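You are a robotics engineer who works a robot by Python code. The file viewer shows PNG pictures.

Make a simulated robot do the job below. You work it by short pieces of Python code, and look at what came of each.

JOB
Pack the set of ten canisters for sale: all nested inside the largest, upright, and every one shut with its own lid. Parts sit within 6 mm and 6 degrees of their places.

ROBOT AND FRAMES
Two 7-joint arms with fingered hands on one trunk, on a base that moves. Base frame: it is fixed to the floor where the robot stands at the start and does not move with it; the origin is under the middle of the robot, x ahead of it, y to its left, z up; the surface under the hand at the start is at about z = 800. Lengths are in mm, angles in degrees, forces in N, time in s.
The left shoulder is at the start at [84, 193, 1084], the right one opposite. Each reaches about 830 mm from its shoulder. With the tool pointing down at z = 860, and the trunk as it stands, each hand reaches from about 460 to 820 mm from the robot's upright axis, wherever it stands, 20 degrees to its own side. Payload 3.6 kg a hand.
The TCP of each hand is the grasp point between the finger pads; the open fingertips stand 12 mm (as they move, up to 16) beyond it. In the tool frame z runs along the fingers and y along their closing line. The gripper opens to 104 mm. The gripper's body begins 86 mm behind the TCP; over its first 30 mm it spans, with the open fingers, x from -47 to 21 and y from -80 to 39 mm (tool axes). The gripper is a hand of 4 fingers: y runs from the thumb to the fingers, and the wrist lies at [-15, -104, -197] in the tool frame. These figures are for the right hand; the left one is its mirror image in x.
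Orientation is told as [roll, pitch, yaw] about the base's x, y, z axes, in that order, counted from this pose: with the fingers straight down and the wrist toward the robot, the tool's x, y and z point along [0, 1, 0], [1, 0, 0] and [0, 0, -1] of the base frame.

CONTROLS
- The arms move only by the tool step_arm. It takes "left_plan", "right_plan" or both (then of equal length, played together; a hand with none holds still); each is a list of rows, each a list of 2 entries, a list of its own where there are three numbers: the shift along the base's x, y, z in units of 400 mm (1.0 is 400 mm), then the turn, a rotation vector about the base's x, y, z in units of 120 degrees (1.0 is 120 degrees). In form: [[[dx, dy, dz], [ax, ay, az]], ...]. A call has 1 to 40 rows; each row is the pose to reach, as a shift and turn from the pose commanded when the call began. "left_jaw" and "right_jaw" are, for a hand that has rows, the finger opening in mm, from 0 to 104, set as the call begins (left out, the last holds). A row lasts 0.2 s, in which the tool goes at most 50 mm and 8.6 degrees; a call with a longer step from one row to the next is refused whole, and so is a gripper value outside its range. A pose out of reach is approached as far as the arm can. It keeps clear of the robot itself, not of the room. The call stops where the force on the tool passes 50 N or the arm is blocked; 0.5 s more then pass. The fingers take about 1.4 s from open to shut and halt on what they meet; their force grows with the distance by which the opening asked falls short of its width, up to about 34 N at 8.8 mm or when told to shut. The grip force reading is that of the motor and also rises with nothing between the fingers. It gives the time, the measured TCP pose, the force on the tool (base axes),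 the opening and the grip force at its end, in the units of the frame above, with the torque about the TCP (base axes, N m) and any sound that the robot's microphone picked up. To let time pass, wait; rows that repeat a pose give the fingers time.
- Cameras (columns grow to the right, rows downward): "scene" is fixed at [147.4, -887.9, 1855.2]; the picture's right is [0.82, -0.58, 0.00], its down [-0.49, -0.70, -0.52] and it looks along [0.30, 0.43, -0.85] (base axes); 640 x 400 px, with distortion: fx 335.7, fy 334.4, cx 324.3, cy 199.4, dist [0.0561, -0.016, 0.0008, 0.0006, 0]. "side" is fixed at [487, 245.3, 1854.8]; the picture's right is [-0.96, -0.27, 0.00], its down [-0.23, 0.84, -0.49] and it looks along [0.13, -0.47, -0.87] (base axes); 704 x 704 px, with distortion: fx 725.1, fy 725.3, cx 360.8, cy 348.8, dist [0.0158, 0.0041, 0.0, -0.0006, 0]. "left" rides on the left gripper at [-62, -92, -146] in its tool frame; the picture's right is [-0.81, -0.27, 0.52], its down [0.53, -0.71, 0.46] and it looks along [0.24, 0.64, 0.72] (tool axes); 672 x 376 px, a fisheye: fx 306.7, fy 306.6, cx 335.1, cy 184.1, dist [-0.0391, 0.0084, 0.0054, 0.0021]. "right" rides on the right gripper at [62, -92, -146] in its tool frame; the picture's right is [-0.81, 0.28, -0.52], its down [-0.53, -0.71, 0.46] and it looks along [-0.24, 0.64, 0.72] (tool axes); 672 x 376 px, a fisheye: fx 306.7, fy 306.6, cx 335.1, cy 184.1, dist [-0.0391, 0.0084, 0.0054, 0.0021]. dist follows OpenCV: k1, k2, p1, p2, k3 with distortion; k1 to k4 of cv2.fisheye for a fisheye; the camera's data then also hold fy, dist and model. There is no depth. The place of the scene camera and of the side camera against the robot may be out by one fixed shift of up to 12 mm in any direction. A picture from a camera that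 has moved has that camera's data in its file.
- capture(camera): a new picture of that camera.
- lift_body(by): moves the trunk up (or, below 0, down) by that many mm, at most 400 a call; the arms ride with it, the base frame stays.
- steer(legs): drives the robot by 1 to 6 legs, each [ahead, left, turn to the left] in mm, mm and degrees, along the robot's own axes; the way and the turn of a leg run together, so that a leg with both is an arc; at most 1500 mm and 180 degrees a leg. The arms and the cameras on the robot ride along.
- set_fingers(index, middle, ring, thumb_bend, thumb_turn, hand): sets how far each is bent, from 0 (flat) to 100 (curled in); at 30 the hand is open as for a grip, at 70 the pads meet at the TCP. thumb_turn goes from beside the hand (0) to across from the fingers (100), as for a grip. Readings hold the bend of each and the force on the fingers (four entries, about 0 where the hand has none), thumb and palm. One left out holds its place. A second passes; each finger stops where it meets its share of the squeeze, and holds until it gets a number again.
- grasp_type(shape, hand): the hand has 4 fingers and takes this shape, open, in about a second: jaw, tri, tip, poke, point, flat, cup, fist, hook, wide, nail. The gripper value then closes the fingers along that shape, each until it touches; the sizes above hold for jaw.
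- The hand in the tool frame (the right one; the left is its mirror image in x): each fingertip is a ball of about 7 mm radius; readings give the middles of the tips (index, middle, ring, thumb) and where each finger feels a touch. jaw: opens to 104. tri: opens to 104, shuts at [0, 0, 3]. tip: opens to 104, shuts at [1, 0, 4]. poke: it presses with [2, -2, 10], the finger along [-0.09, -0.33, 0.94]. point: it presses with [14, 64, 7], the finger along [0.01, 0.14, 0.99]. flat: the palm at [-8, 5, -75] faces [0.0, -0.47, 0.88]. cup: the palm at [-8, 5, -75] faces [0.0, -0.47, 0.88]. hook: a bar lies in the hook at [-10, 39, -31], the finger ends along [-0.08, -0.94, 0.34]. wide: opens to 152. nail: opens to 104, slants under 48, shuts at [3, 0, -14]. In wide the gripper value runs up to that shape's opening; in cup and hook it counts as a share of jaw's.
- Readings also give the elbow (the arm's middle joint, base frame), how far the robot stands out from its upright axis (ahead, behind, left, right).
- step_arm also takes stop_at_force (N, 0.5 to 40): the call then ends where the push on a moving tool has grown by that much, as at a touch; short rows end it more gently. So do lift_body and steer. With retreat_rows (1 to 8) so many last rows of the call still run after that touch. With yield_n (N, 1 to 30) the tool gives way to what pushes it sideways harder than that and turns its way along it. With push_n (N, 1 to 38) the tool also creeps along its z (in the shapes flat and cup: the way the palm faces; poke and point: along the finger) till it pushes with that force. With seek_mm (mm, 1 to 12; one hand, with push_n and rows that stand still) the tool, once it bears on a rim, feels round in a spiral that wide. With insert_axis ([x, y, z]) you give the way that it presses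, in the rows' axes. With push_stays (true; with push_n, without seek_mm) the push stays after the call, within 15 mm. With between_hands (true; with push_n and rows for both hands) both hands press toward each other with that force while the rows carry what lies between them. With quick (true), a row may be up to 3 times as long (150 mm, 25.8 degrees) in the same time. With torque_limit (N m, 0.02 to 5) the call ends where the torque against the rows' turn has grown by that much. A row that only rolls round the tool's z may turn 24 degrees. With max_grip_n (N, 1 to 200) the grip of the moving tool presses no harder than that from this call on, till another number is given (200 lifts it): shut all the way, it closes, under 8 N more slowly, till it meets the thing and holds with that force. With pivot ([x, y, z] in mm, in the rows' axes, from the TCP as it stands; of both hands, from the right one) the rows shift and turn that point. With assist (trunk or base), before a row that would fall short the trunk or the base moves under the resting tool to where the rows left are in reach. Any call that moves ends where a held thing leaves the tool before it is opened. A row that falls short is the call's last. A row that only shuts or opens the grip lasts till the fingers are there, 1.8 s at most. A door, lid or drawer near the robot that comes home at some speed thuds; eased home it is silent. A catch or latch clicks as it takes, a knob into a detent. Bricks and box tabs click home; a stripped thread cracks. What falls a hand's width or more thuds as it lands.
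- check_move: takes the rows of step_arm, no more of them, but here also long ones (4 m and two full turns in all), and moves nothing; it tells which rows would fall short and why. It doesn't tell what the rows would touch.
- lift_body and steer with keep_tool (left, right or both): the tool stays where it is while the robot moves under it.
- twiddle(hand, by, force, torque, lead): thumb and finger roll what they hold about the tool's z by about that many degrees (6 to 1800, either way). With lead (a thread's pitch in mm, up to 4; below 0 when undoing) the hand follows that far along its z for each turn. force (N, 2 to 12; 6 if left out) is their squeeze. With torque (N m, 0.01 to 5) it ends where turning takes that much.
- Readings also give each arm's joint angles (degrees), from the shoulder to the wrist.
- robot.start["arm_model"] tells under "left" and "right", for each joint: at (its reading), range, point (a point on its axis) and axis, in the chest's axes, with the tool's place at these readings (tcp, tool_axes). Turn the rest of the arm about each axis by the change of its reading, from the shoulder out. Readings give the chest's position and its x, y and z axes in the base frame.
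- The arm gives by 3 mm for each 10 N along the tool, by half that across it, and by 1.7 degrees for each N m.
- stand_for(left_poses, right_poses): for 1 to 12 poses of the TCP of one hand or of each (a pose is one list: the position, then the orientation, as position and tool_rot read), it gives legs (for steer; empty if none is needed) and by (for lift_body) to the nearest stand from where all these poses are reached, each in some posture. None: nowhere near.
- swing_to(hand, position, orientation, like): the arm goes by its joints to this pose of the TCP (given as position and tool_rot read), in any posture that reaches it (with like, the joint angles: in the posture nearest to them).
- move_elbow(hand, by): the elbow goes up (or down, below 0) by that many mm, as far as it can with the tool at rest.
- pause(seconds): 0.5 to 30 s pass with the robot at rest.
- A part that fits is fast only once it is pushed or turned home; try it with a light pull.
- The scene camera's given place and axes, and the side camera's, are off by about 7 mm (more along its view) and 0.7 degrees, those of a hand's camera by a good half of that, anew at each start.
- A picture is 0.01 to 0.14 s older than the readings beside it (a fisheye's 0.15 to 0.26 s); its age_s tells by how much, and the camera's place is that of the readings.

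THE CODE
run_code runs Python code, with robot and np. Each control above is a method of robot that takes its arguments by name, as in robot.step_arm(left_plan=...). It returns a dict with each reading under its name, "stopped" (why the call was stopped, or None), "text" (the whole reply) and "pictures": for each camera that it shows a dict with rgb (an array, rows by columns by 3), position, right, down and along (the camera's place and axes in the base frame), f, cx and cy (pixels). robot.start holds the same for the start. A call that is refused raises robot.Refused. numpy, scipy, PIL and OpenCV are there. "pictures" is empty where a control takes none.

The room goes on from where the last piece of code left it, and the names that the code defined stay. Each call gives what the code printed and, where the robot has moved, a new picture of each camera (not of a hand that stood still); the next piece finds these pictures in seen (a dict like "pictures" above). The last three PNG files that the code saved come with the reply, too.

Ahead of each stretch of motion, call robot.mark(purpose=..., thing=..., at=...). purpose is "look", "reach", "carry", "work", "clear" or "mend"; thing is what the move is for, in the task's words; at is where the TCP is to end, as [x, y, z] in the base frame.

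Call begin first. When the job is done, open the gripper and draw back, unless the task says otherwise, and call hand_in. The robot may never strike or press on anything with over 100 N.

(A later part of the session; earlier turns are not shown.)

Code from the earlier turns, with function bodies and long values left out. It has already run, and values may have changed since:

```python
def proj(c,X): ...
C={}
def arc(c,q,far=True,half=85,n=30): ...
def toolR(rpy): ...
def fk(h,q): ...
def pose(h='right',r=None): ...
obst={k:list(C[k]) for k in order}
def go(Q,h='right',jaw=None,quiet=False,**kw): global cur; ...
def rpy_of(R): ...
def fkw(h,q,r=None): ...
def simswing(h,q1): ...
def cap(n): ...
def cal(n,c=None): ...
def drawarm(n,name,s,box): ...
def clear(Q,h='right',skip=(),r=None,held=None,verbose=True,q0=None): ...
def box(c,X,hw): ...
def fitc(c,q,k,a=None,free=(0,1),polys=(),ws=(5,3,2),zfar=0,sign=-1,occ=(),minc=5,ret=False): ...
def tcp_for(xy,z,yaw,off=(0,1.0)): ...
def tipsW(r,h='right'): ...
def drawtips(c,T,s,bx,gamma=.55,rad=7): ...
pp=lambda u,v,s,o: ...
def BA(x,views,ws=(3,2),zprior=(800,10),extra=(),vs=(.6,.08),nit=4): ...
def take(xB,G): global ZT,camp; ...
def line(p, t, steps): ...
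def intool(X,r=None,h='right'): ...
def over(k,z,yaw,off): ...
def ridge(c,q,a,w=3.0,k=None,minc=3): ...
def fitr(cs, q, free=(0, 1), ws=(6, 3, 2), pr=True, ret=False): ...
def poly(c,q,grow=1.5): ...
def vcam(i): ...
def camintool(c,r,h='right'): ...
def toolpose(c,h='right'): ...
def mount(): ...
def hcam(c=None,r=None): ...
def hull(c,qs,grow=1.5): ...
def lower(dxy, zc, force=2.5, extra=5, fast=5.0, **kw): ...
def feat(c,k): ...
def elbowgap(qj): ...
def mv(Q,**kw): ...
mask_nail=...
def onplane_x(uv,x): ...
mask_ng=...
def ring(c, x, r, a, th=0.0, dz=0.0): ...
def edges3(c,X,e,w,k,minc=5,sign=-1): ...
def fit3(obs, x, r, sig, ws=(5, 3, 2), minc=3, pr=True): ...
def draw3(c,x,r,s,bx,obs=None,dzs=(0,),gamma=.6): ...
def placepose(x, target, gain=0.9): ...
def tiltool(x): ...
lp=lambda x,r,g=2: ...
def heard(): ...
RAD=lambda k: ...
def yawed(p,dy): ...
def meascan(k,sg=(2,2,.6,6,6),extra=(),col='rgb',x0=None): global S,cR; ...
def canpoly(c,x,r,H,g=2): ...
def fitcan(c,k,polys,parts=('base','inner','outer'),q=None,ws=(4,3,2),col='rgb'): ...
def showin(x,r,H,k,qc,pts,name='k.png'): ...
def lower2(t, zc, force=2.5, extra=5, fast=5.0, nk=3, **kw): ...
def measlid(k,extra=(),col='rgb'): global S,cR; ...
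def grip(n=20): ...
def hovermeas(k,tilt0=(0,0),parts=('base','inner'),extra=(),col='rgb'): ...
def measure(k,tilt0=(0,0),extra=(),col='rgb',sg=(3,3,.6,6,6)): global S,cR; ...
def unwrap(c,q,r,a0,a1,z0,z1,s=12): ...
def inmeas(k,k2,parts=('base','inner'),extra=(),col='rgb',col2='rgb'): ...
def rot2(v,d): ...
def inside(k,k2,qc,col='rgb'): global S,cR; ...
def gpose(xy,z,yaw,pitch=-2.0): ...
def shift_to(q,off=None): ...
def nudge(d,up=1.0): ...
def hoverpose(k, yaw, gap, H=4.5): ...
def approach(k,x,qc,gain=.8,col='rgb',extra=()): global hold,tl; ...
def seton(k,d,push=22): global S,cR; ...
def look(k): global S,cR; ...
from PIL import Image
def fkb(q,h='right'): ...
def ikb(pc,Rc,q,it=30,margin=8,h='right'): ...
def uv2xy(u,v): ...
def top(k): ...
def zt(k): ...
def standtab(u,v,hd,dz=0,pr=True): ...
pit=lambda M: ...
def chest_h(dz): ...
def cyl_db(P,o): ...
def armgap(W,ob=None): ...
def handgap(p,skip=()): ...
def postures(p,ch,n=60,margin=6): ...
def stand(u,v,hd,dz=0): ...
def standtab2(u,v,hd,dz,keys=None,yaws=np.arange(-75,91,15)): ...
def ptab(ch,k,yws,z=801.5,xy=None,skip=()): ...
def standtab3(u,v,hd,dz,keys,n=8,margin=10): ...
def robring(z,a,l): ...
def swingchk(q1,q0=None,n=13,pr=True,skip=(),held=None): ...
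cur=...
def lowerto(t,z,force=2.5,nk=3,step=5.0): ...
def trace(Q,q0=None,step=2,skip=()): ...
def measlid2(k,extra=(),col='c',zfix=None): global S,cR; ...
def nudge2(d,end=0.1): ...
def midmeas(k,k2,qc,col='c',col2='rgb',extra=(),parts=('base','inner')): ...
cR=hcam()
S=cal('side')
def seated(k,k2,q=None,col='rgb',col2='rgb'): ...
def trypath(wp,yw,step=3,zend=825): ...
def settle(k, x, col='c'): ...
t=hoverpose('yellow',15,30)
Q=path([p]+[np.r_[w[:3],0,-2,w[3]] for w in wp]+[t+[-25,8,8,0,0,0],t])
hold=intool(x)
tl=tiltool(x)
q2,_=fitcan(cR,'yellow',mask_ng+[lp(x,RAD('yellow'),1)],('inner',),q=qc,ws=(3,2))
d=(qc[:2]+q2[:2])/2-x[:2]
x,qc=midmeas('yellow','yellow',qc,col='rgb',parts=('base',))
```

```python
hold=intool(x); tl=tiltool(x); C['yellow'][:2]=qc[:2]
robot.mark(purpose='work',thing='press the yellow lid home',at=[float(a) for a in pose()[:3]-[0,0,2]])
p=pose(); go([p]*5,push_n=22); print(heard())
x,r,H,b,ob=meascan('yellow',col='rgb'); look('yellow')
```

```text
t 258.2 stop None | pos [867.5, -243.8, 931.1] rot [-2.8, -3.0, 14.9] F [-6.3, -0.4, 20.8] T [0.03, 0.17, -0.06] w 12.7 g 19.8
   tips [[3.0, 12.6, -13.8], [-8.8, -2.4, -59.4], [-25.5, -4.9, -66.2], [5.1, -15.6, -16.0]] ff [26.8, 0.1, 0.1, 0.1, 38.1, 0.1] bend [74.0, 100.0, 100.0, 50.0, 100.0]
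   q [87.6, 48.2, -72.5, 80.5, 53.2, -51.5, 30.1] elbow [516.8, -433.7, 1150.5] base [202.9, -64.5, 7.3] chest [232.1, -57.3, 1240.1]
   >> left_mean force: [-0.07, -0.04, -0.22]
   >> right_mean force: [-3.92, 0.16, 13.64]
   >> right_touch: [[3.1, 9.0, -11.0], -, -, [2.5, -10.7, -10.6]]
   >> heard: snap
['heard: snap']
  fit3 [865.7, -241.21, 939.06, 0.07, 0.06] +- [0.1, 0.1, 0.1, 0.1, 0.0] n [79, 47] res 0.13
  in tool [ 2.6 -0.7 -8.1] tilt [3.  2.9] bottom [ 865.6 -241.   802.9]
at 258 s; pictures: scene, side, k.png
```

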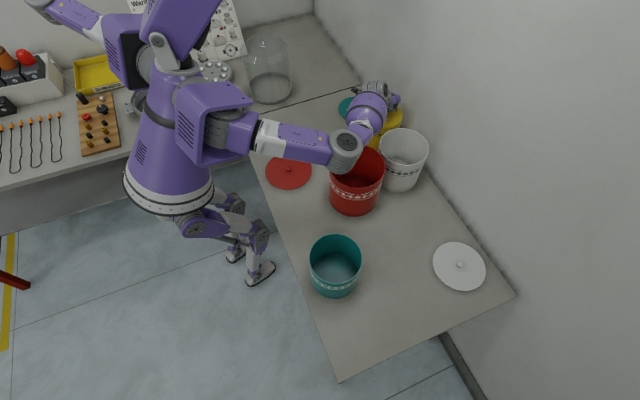

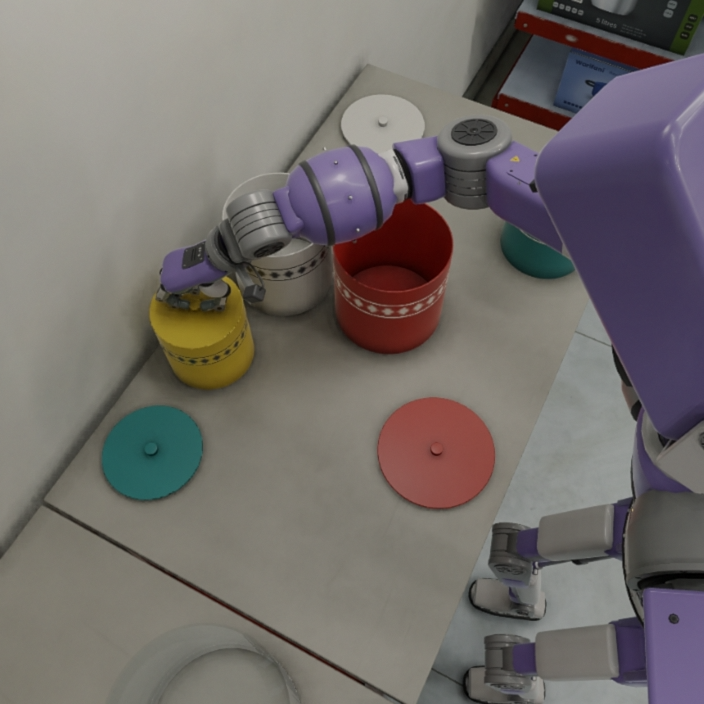

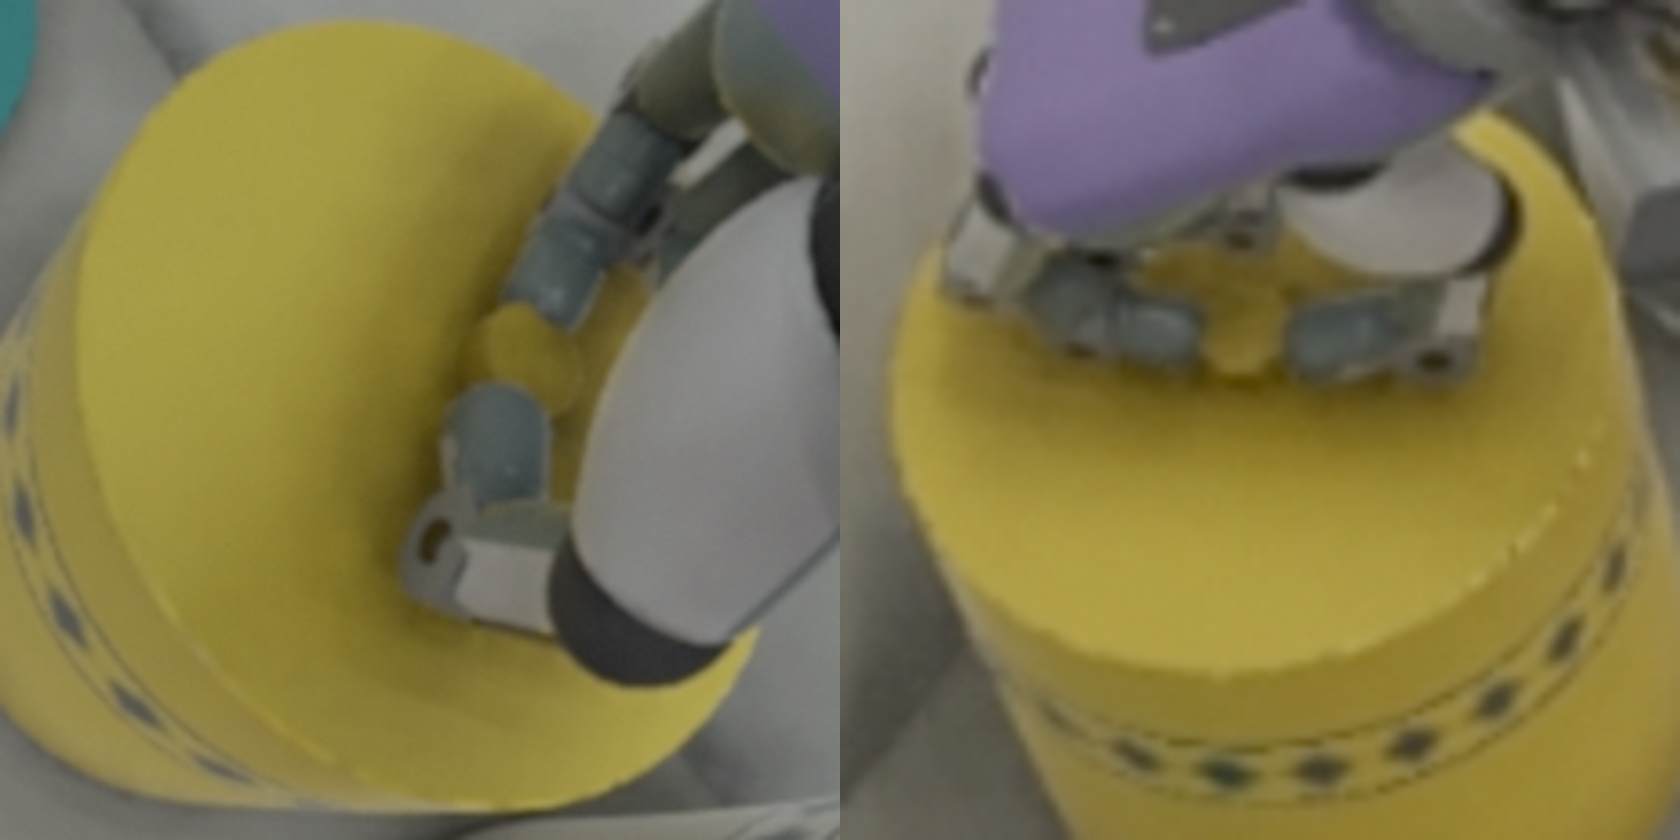

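```python
def meastop(k,col='rgb',extra=(),nail=True):
    # a shut canister standing under the hand
    global cR,S
    cR=hcam(); S=cal('side'); H=C[k][2]-ZT+2.3; x0=np.r_[C[k][:2],C[k][2]+2.3,0,0]; m=(mask_nail if nail else mask_ng)+list(extra)
    x,ob=fit3([(cR,col,m,None,0,0),(cR,col,m,arc(cR,x0,False,70,50),0,H-.5)],x0,RAD(k),[4,4,2,.3,.3],ws=(6,3,2))
    print('  in tool',intool(x),'tilt',tiltool(x),'shift',shift_to(x))
    X=proj(cR,ring(cR,x,RAD(k),np.linspace(0,6.3,20))[0]); lo=np.maximum(X.min(0)-12,0); w=int(max(X.max(0)+12-lo))
    Image.fromarray(draw3(cR,x,RAD(k),800/w,(int(lo[0]),int(lo[1]),int(lo[0])+w,int(lo[1])+w),np.vstack([o[2] for o in ob]))).save('k.png'); return x
PN=(1.0,0)
robot.mark(purpose='reach',thing='knob of the shut yellow canister',at=[float(a) for a in pose()[:3]+[0,1,2]])
p=pose(); mv([p+[0,0,5,0,0,0],p+[0,0,9.5,0,0,0]],quiet=True); print(pose(),cur['right_force'])
p=pose(); d=toolR(p[3:])@[1.6,-.5,0]; lv=np.r_[d[:2],2.5,-p[3],-2-p[4],0]
mv([p+[0,0,1,0,0,0],p+lv*.7,p+lv],jaw=25)
x=meastop('yellow')
```

```text
[ 866.2 -245.9  932.1   -2.9   -2.5   14.9] [-1.8, 2.9, 3.8]
t 260.1 stop None | pos [866.2, -246.2, 932.3] rot [-0.3, -2.1, 14.8] F [0.4, 0.9, 0.2] T [-0.01, 0.05, -0.04] w 27.0 g 0.0
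   tips [[2.3, 19.9, -14.9], [-9.6, -4.0, -54.2], [-25.2, -5.9, -62.1], [3.2, -21.1, -14.8]] ff [0.0, 0.0, 0.0, 0.0, 1.3, 0.1] bend [71.0, 97.0, 99.0, 50.0, 100.0]
   q [87.6, 48.5, -71.5, 79.5, 57.2, -51.4, 27.8] elbow [515.2, -437.7, 1148.5] base [203.0, -64.5, 7.3] chest [234.3, -58.1, 1241.1]
   >> right_touch: [-, -, -, [0.5, -22.9, -7.5]]
  fit3 [864.38, -243.34, 939.9, 0.03, -0.05] +- [0.1, 0.1, 0.1, 0.1, 0.0] n [80, 44] res 0.11
  in tool [ 3.2 -0.7 -7.7] tilt [2.  0.3] shift [-1.2  1.9]
at 260 s; pictures: scene, right, side, k.png
```

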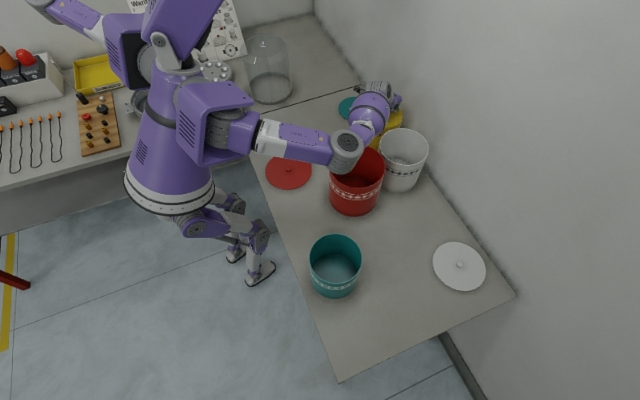

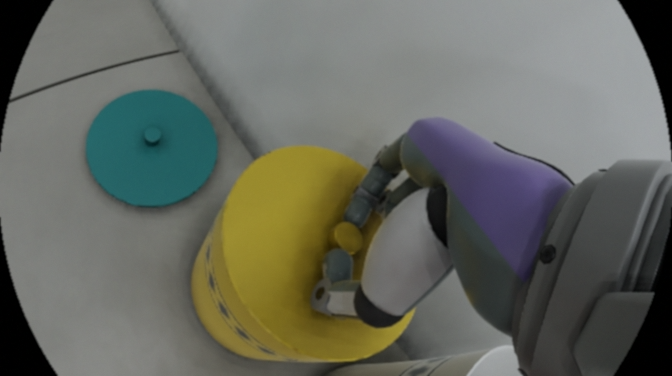

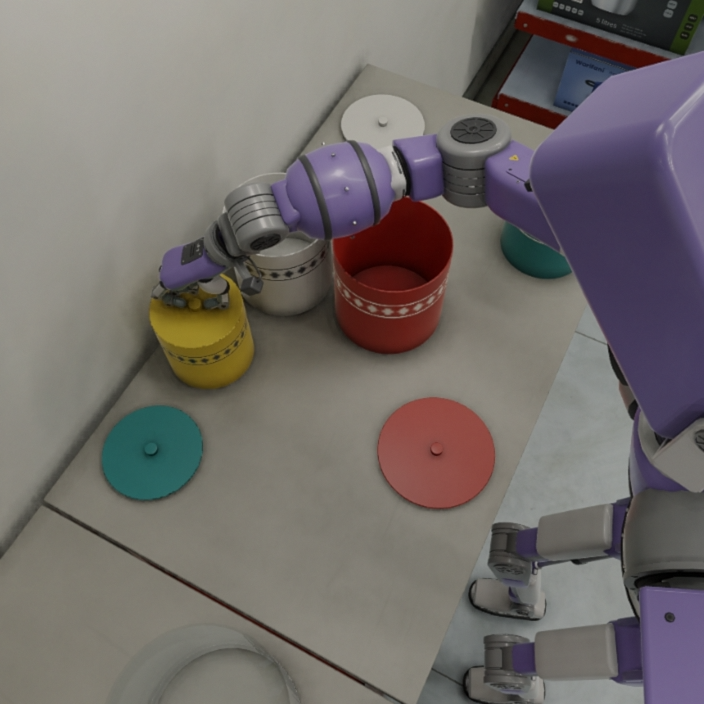

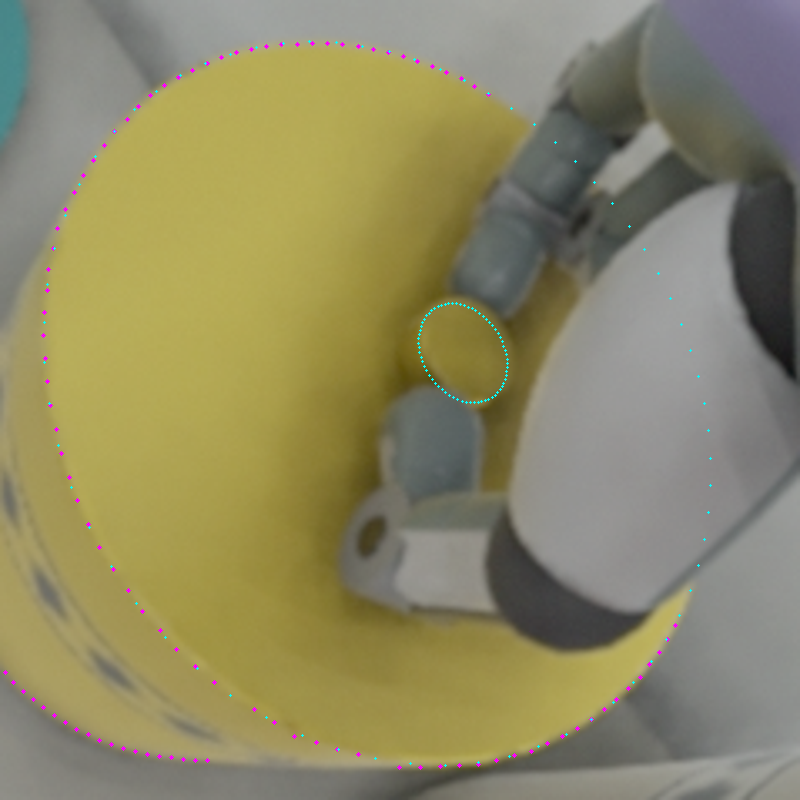

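```python
d=np.r_[shift_to(x),0,0,0,0]; p=pose()
mv([p+.4*d+[0,0,2,0,0,0],p+d+[0,0,2,0,0,0],p+d+[0,0,1.0,0,0,0]])
x=meastop('yellow')
if abs(intool(x)[0]-1.0)<0.55 and intool(x)[2]<-6.2:
    grip(20); x=meastop('yellow',nail=False); hold=intool(x); tl=tiltool(x)
```

```text
t 261.0 stop None | pos [866.9, -244.4, 933.6] rot [-0.3, -2.1, 14.8] F [-0.1, -0.2, -0.3] T [-0.01, 0.03, -0.01] w 26.1 g 0.1
   tips [[2.3, 19.9, -14.9], [-9.2, -4.1, -47.8], [-25.3, -6.9, -56.5], [2.5, -20.9, -14.5]] ff [0.1, 0.1, 0.1, 0.0, 0.0, 0.0] bend [71.0, 93.0, 95.0, 50.0, 100.0]
   q [87.5, 48.7, -71.5, 80.0, 56.9, -51.5, 28.2] elbow [514.2, -434.1, 1148.2] base [203.0, -64.5, 7.3] chest [234.4, -58.2, 1241.1]
  fit3 [866.61, -242.73, 939.29, 0.03, -0.04] +- [0.1, 0.1, 0.1, 0.1, 0.0] n [79, 46] res 0.14
  in tool [ 1.7  0.4 -5.7] tilt [2.1 0.3] shift [0.4 0.7]
at 261 s; pictures: scene, side, k.png
```

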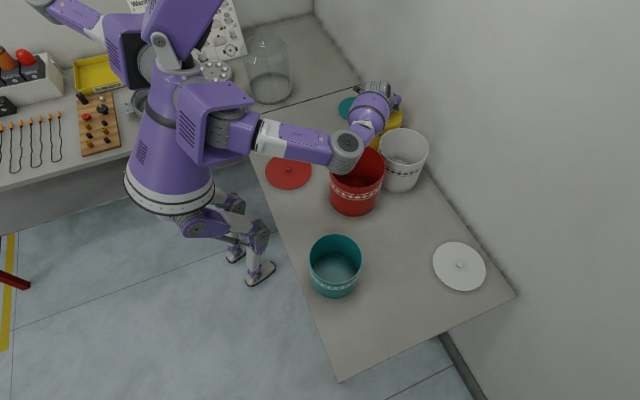

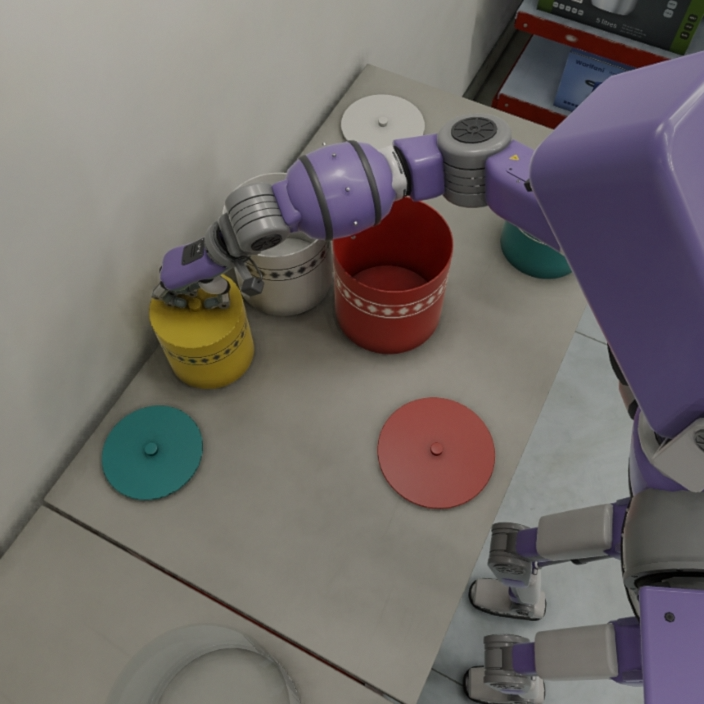

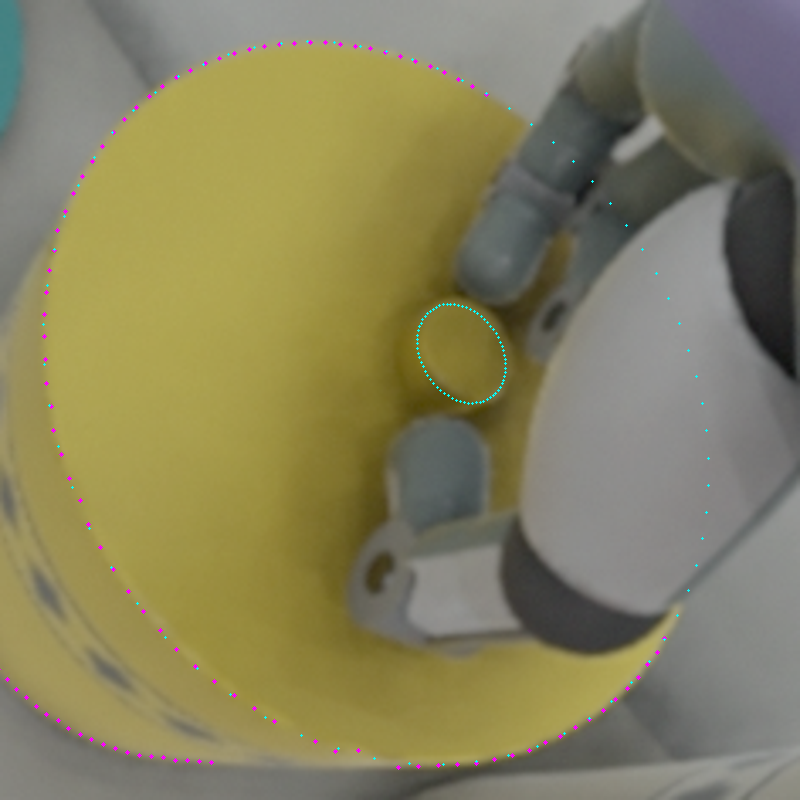

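```python
d=np.r_[shift_to(x)+[-.1,.2],0,0,0,0]; p=pose()
mv([p+d-[0,0,.3,0,0,0],p+d-[0,0,1.2,0,0,0]],quiet=True); print(cur['right_force'],cur['right_finger forces'])
x=meastop('yellow')
if abs(intool(x)[0]-0.9)<0.7:
    grip(20); x=meastop('yellow',nail=False); hold=intool(x); tl=tiltool(x)
```

```text
[0.0, -0.9, 1.5] [0.1, 0.1, 0.0, 0.1, 0.8, 0.1]
  fit3 [865.13, -242.79, 938.61, -0.02, -0.05] +- [0.1, 0.1, 0.1, 0.1, 0.0] n [78, 45] res 0.13
  in tool [ 0.2  0.1 -7. ] tilt [2.1 0.3] shift [ 0.4 -0.7]
t 264.0 stop None | pos [864.6, -242.5, 930.6] rot [-0.3, -2.1, 14.7] F [-0.2, -0.3, -0.4] T [0.05, 0.0, 0.01] w 6.7 g 19.7
   tips [[6.0, 4.2, -17.4], [-9.1, -2.9, -57.8], [-24.9, -4.4, -64.8], [4.3, -6.9, -19.0]] ff [0.0, 0.0, 0.1, 0.0, 0.0, 0.0] bend [78.0, 100.0, 100.0, 100.0, 100.0]
   q [87.3, 48.4, -71.6, 80.0, 56.3, -51.4, 28.7] elbow [512.2, -432.5, 1147.2] base [202.9, -64.4, 7.3] chest [234.2, -57.8, 1241.0]
   >> left_mean force: [0.13, 0.16, 0.3]
   >> right_mean force: [-0.96, 0.03, 2.81]
Traceback (most recent call last):
  File "code150", line 6, in <module>
    grip(20); x=meastop('yellow',nail=False); hold=intool(x); tl=tiltool(x)
    ~~~~^^^^
  File "code69", line 4, in grip
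    if min(ff[0],ff[4])<0.55*n or not 9<cur['right_width']<17: raise RuntimeError('grip doubtful')
                                                               ^^^^^^^^^^^^^^^^^^^^^^^^^^^^^^^^^^^
RuntimeError: grip doubtful
at 264 s; pictures: scene, right, side, k.png
```

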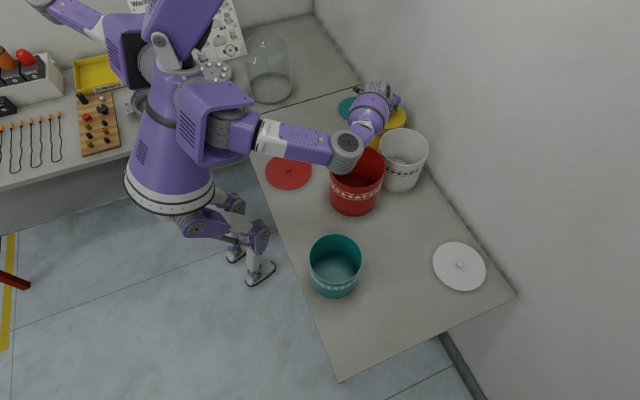

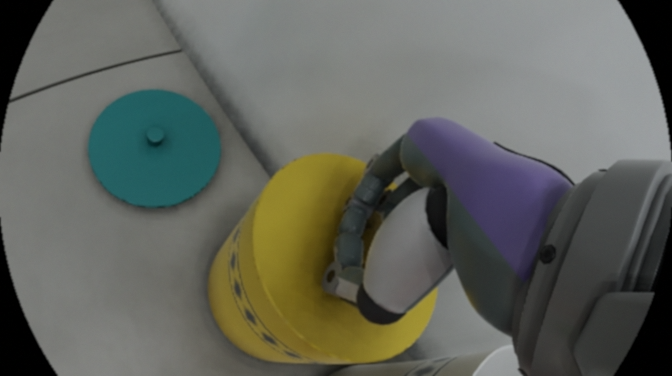

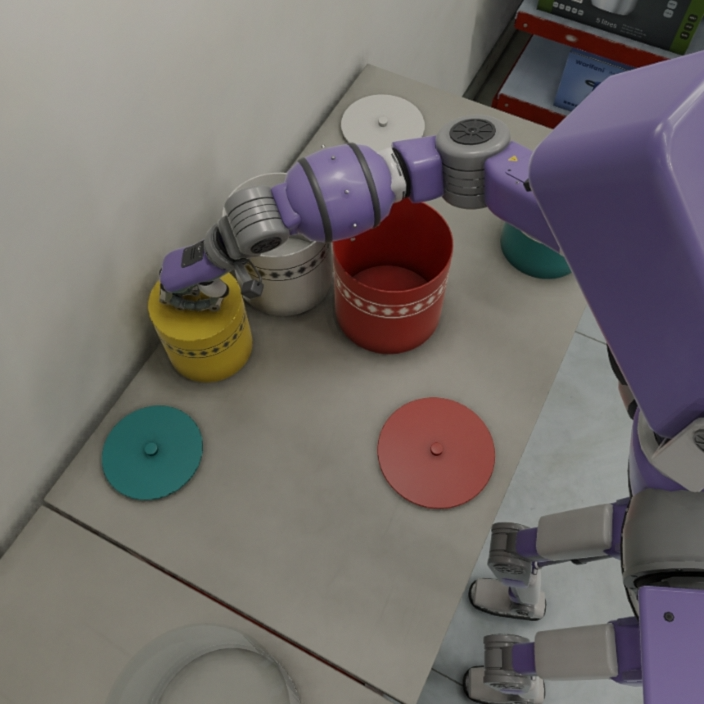

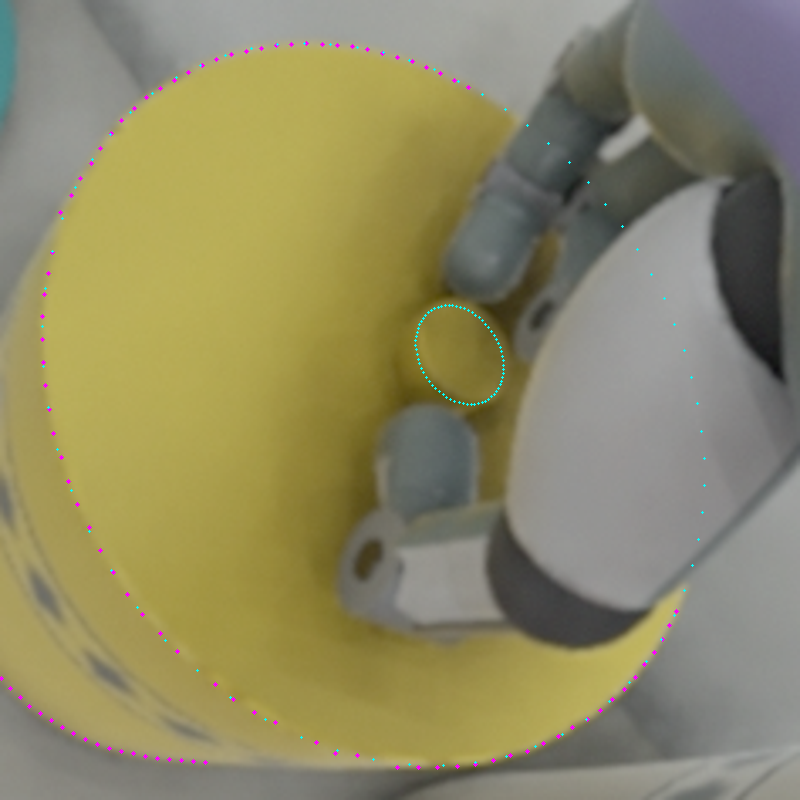

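```python
cR=hcam(); S=cal('side'); H=C['yellow'][2]-ZT+2.3
best=None
for dy in (-10,-14,-18):
    x0=np.r_[866+2,-243+dy,C['yellow'][2]+2.3,0,0]
    x,ob=fit3([(cR,'rgb',mask_ng,None,0,0),(cR,'rgb',mask_ng,arc(cR,x0,False,70,50),0,H-.5)],x0,RAD('yellow'),[6,6,2,.5,.5],ws=(9,6,3,2))
print(intool(x)); showin(x,RAD('yellow'),H,'yellow',np.r_[x[:2],C['yellow'][2]],np.vstack([o[2] for o in ob]))
print('gap to white',np.hypot(*(x[:2]-C['white'][:2]))-RAD('white')-RAD('yellow'))
```

```text
fit3 [870.7, -253.53, 939.83, 0.08, 0.03] +- [0.1, 0.1, 0.1, 0.1, 0.0] n [80, 48] res 0.14
  fit3 [870.71, -253.53, 939.83, 0.07, 0.03] +- [0.1, 0.1, 0.1, 0.1, 0.0] n [80, 48] res 0.15
  fit3 [870.71, -253.53, 939.82, 0.06, 0.04] +- [0.1, 0.1, 0.1, 0.1, 0.0] n [80, 49] res 0.14
[-12.3   3.5  -9. ]
gap to white 29.668317910966238
at 264 s; pictures: k.png
```

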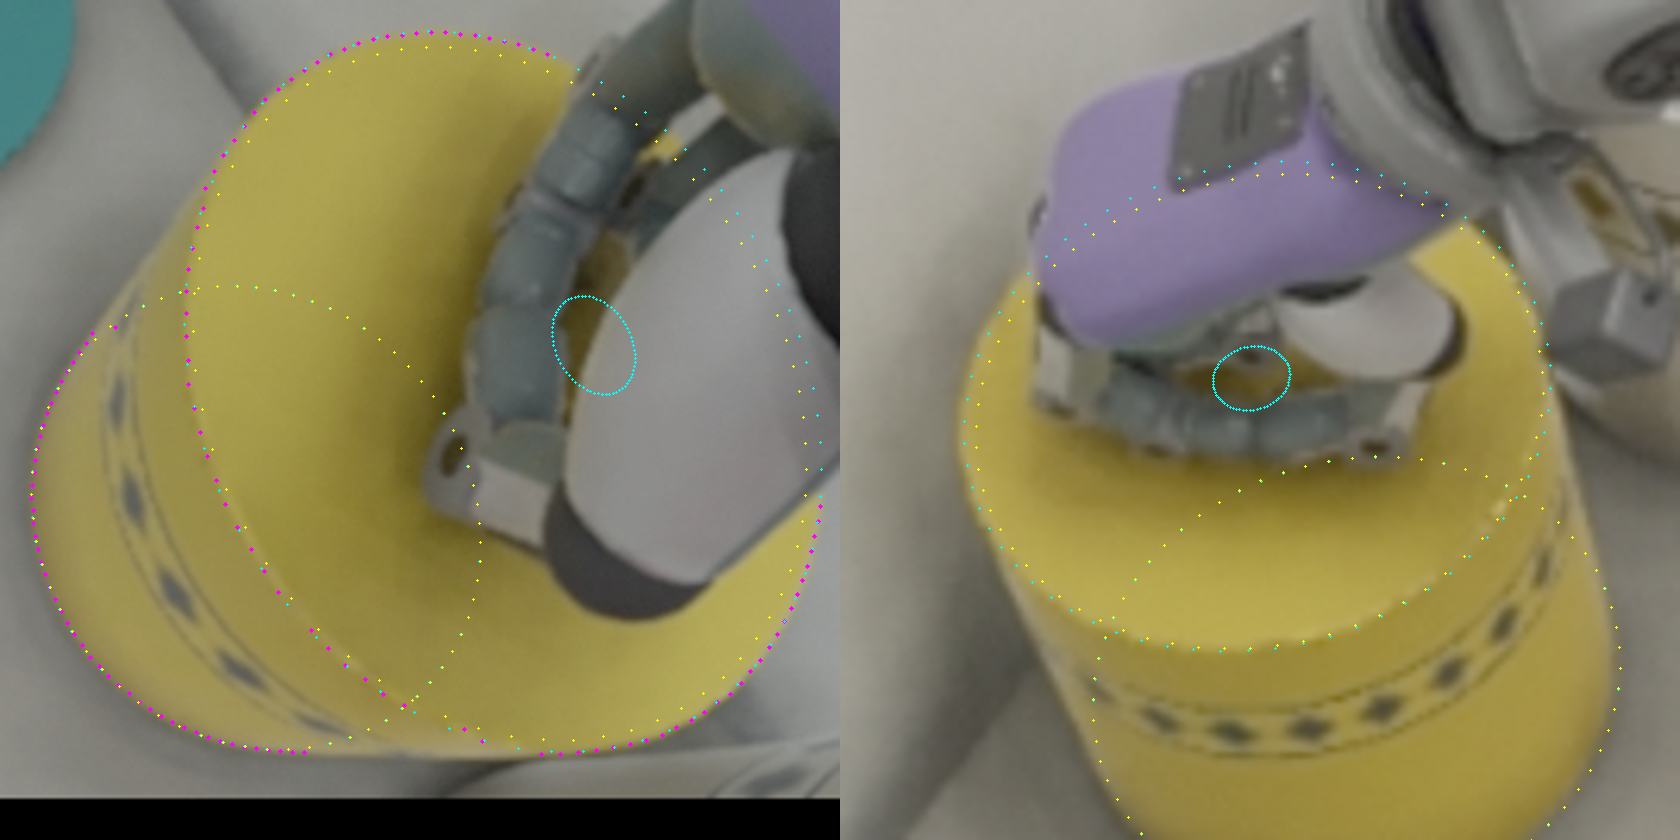

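```python
C['yellow'][:2]=x[:2]; obst['yellow'][:2]=x[:2]
PN=(1.9,0)
p=pose(); d=np.r_[shift_to(x),0,0,0,0]
robot.mark(purpose='mend',thing='knob of the shut yellow canister',at=[float(a) for a in p[:3]+d[:3]+[0,0,2]])
mv([p+[0,0,6,0,0,0],p+.15*d+[0,0,13,0,0,0],p+.6*d+[0,0,15,0,0,0],p+d+[0,0,14,0,0,0],p+d+[0,0,14,0,0,0]],jaw=26)
x=meastop('yellow')
```

```text
t 265.4 stop None | pos [873.5, -255.1, 944.2] rot [-0.3, -2.0, 14.9] F [0.2, -0.6, 0.3] T [-0.01, 0.01, 0.02] w 26.6 g 0.1
   tips [[1.8, 19.9, -13.9], [-8.9, -3.3, -47.0], [-25.6, -6.4, -55.2], [3.3, -21.4, -15.2]] ff [0.1, 0.1, 0.0, 0.0, 0.1, 0.0] bend [71.0, 93.0, 95.0, 50.0, 100.0]
   q [88.6, 48.9, -70.5, 78.0, 59.4, -52.0, 24.8] elbow [513.5, -434.3, 1153.5] base [203.0, -64.5, 7.3] chest [234.4, -58.3, 1241.1]
  fit3 [873.48, -254.98, 938.96, 0.01, -0.01] +- [0.1, 0.1, 0.1, 0.1, 0.0] n [79, 46] res 0.13
  in tool [ 0.2 -0.2  5.2] tilt [2.  0.3] shift [ 0.9 -1.7]
at 265 s; pictures: scene, right, side, k.png
```

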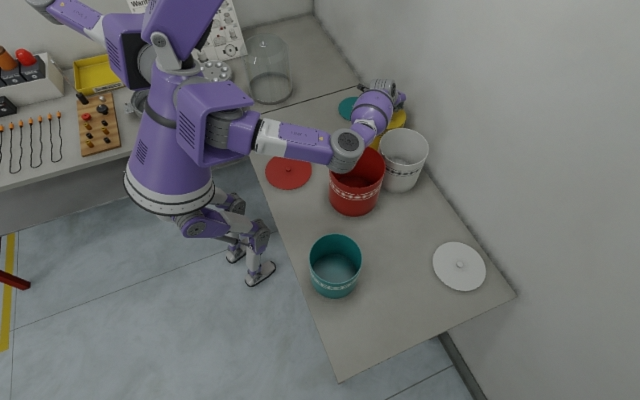

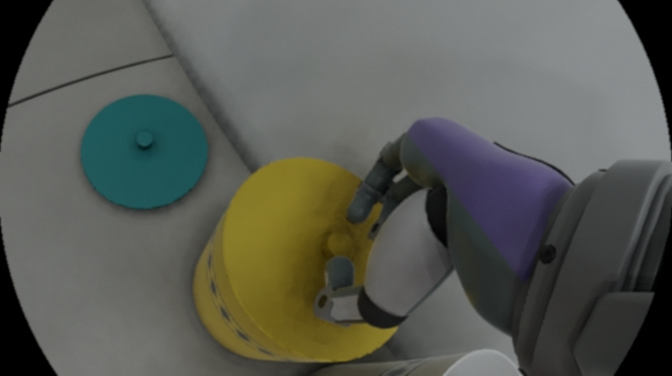

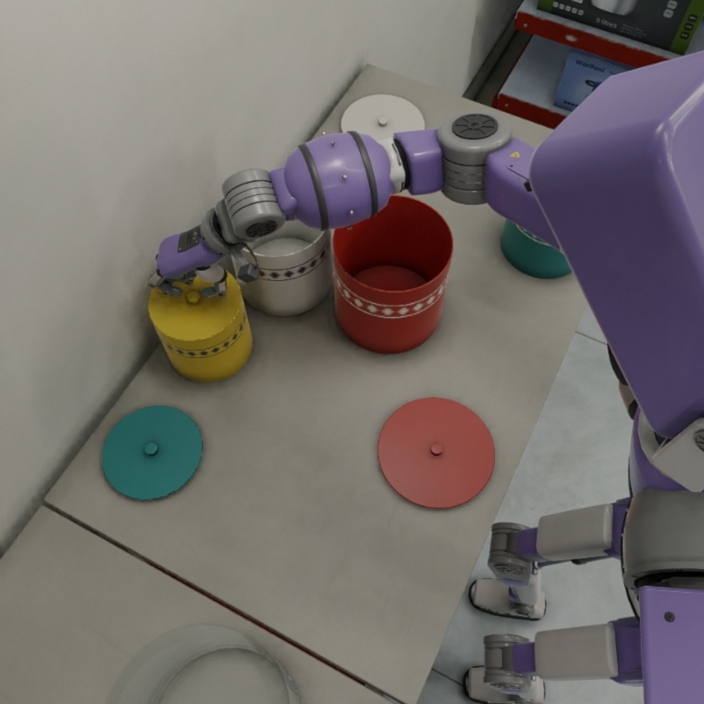

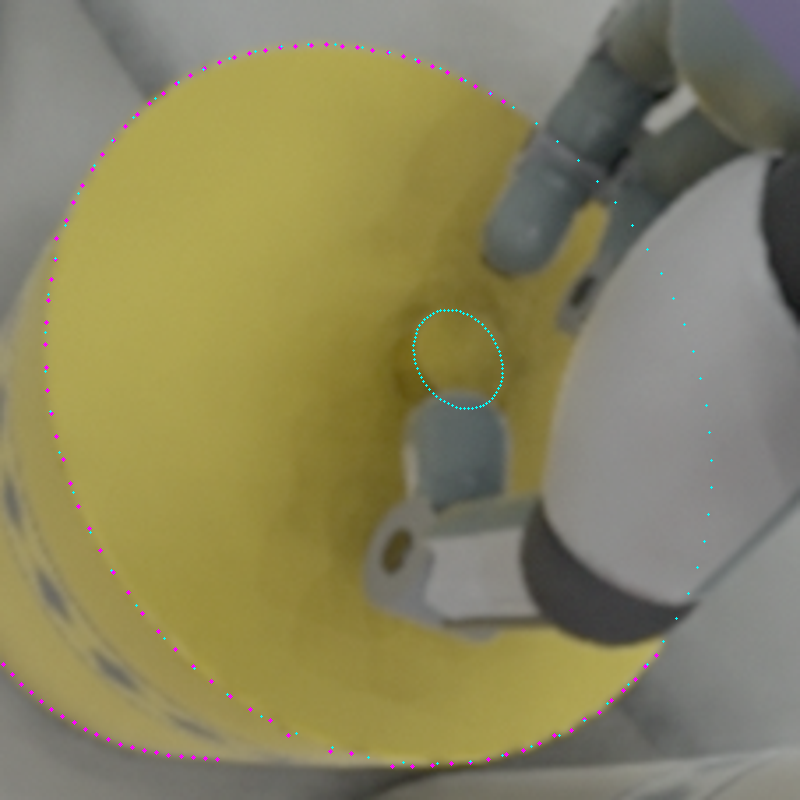

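```python
def settle2(k,x,meas):
    p=pose(); t=p.copy(); t[:2]+=shift_to(x); t[2]-=intool(x)[2]+6.8-2.5
    n=max(3,int((p[2]-t[2])/5)+1); s=np.sin(np.linspace(0,1,n+1)[1:]*np.pi/2); Q=p+np.outer(np.clip(np.arange(1,n+1)/2,0,1),t-p); Q[:,2]=p[2]+s*(t[2]-p[2])
    r=go(Q,stop_at_force=2.5,quiet=True); print(r['stopped'],pose(),r['right_force'],r['right_finger forces'])
    x=meas(k)
    if r['stopped'] or np.linalg.norm(shift_to(x))>4: return x
    p=pose(); d=np.r_[shift_to(x),0,0,0,0]; gap=intool(x)[2]+6.8
    go([p+d-[0,0,z,0,0,0] for z in np.arange(.8,gap+3.1,1.0)],stop_at_force=2)
    return meas(k)
C['yellow'][:2]=x[:2]
x=settle2('yellow',x,meastop)
```

```text
None [ 874.7 -259.1  934.8   -0.3   -2.    14.9] [-0.7, 0.9, -0.2] [0.0, 0.1, 0.1, 0.0, 0.0, 0.0]
  fit3 [873.05, -254.35, 939.41, -0.04, -0.0] +- [0.1, 0.1, 0.1, 0.1, 0.0] n [78, 45] res 0.14
  in tool [ 5.  -0.2 -4.6] tilt [2.  0.3] shift [-0.8  3. ]
t 268.2 stop stopped in row 5 (right hand): the force on the tool changed by as much as was asked; the commanded pose now lies on the row's line, as far along as the tool got | pos [874.5, -253.9, 932.7] rot [-0.3, -2.0, 14.9] F [-0.5, 0.8, 1.8] T [0.01, 0.03, -0.02] w 26.3 g 0.0
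   tips [[1.8, 19.9, -13.9], [-8.9, -3.3, -47.0], [-25.6, -6.4, -55.2], [1.8, -21.0, -14.5]] ff [0.0, 0.0, 0.0, 0.0, 1.3, 0.0] bend [71.0, 93.0, 95.0, 50.0, 100.0]
   q [87.4, 48.3, -70.5, 77.1, 58.7, -50.8, 24.8] elbow [517.1, -434.0, 1148.6] base [203.0, -64.5, 7.3] chest [234.3, -58.2, 1241.1]
   >> right_touch: [-, -, -, [1.3, -22.0, -7.8]]
  fit3 [872.79, -252.36, 940.11, -0.08, -0.02] +- [0.1, 0.1, 0.1, 0.1, 0.0] n [77, 46] res 0.11
  in tool [ 1.9 -1.  -7.5] tilt [2.  0.2] shift [-0.8 -0.3]
at 268 s; pictures: scene, right, side, k.png
```

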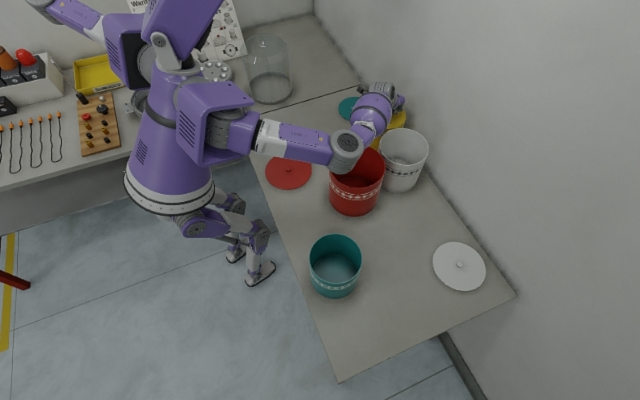

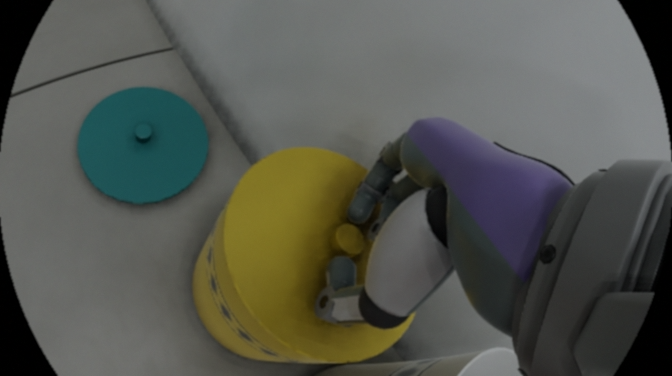

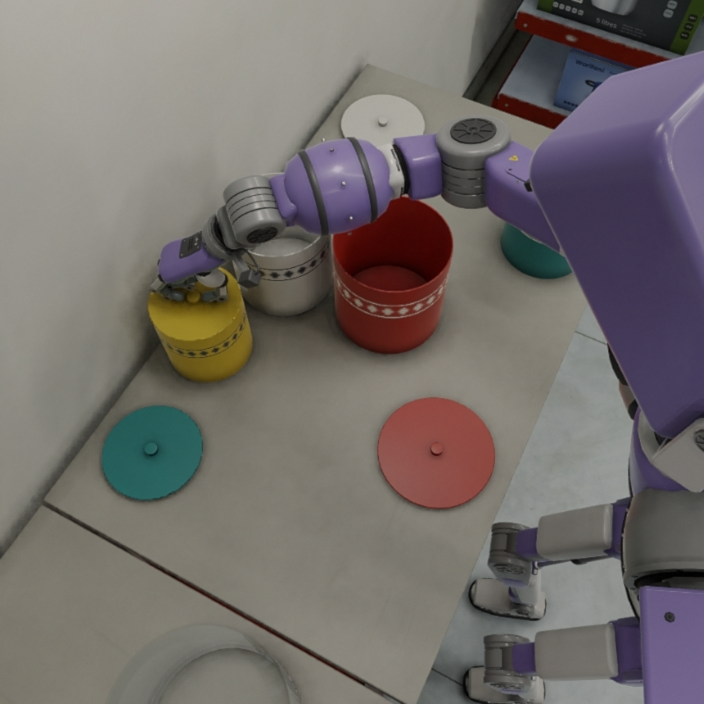

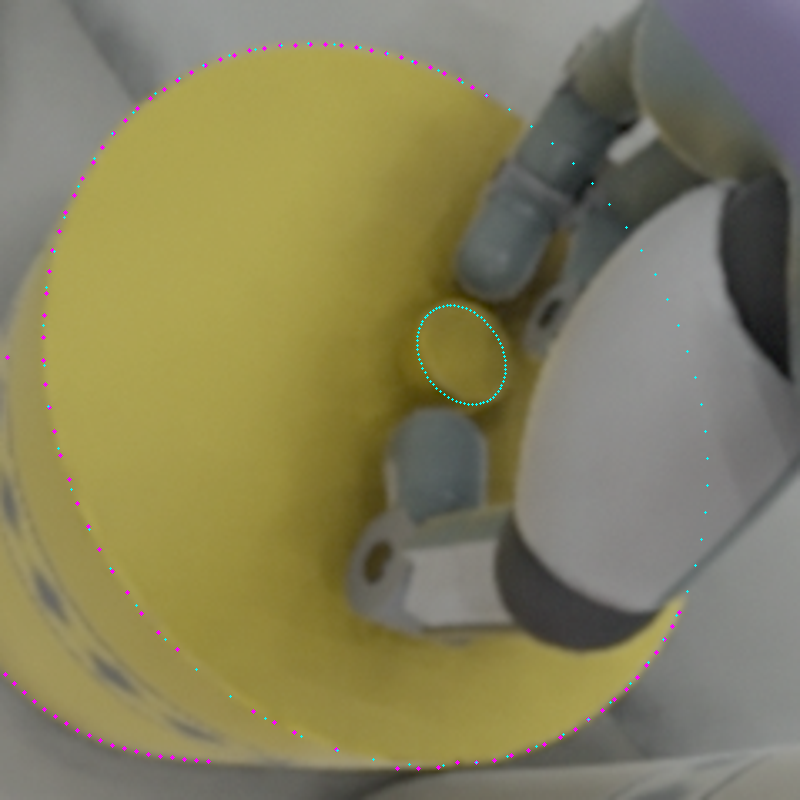

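```python
p=pose(); go([p]*2,jaw=0,max_grip_n=9)
x=meastop('yellow',nail=False)
```

```text
t 269.9 stop None | pos [874.3, -254.3, 932.5] rot [-0.3, -2.0, 14.9] F [-1.0, -1.0, -0.2] T [0.01, -0.02, -0.01] w 13.5 g 9.2
   tips [[3.4, 13.6, -14.0], [-7.4, -2.5, -54.9], [-24.3, -6.5, -61.8], [3.3, -15.2, -14.7]] ff [7.9, 0.1, 0.1, 0.0, 8.8, 0.1] bend [73.0, 98.0, 100.0, 50.0, 100.0]
   q [87.3, 48.4, -70.5, 77.1, 58.7, -50.7, 24.8] elbow [517.1, -434.0, 1148.6] base [202.9, -64.5, 7.3] chest [234.3, -58.3, 1241.1]
   >> left_mean force: [-0.03, -0.08, -0.02]
   >> right_mean force: [0.11, -0.38, 0.44]
   >> right_touch: [[3.0, 9.4, -14.1], -, -, [3.1, -9.6, -14.9]]
  fit3 [872.75, -252.28, 939.99, -0.05, 0.03] +- [0.0, 0.1, 0.1, 0.1, 0.0] n [80, 45] res 0.11
  in tool [ 2.3 -0.7 -7.5] tilt [2.  0.3] shift [-0.7  0.2]
at 270 s; pictures: scene, right, side, k.png
```

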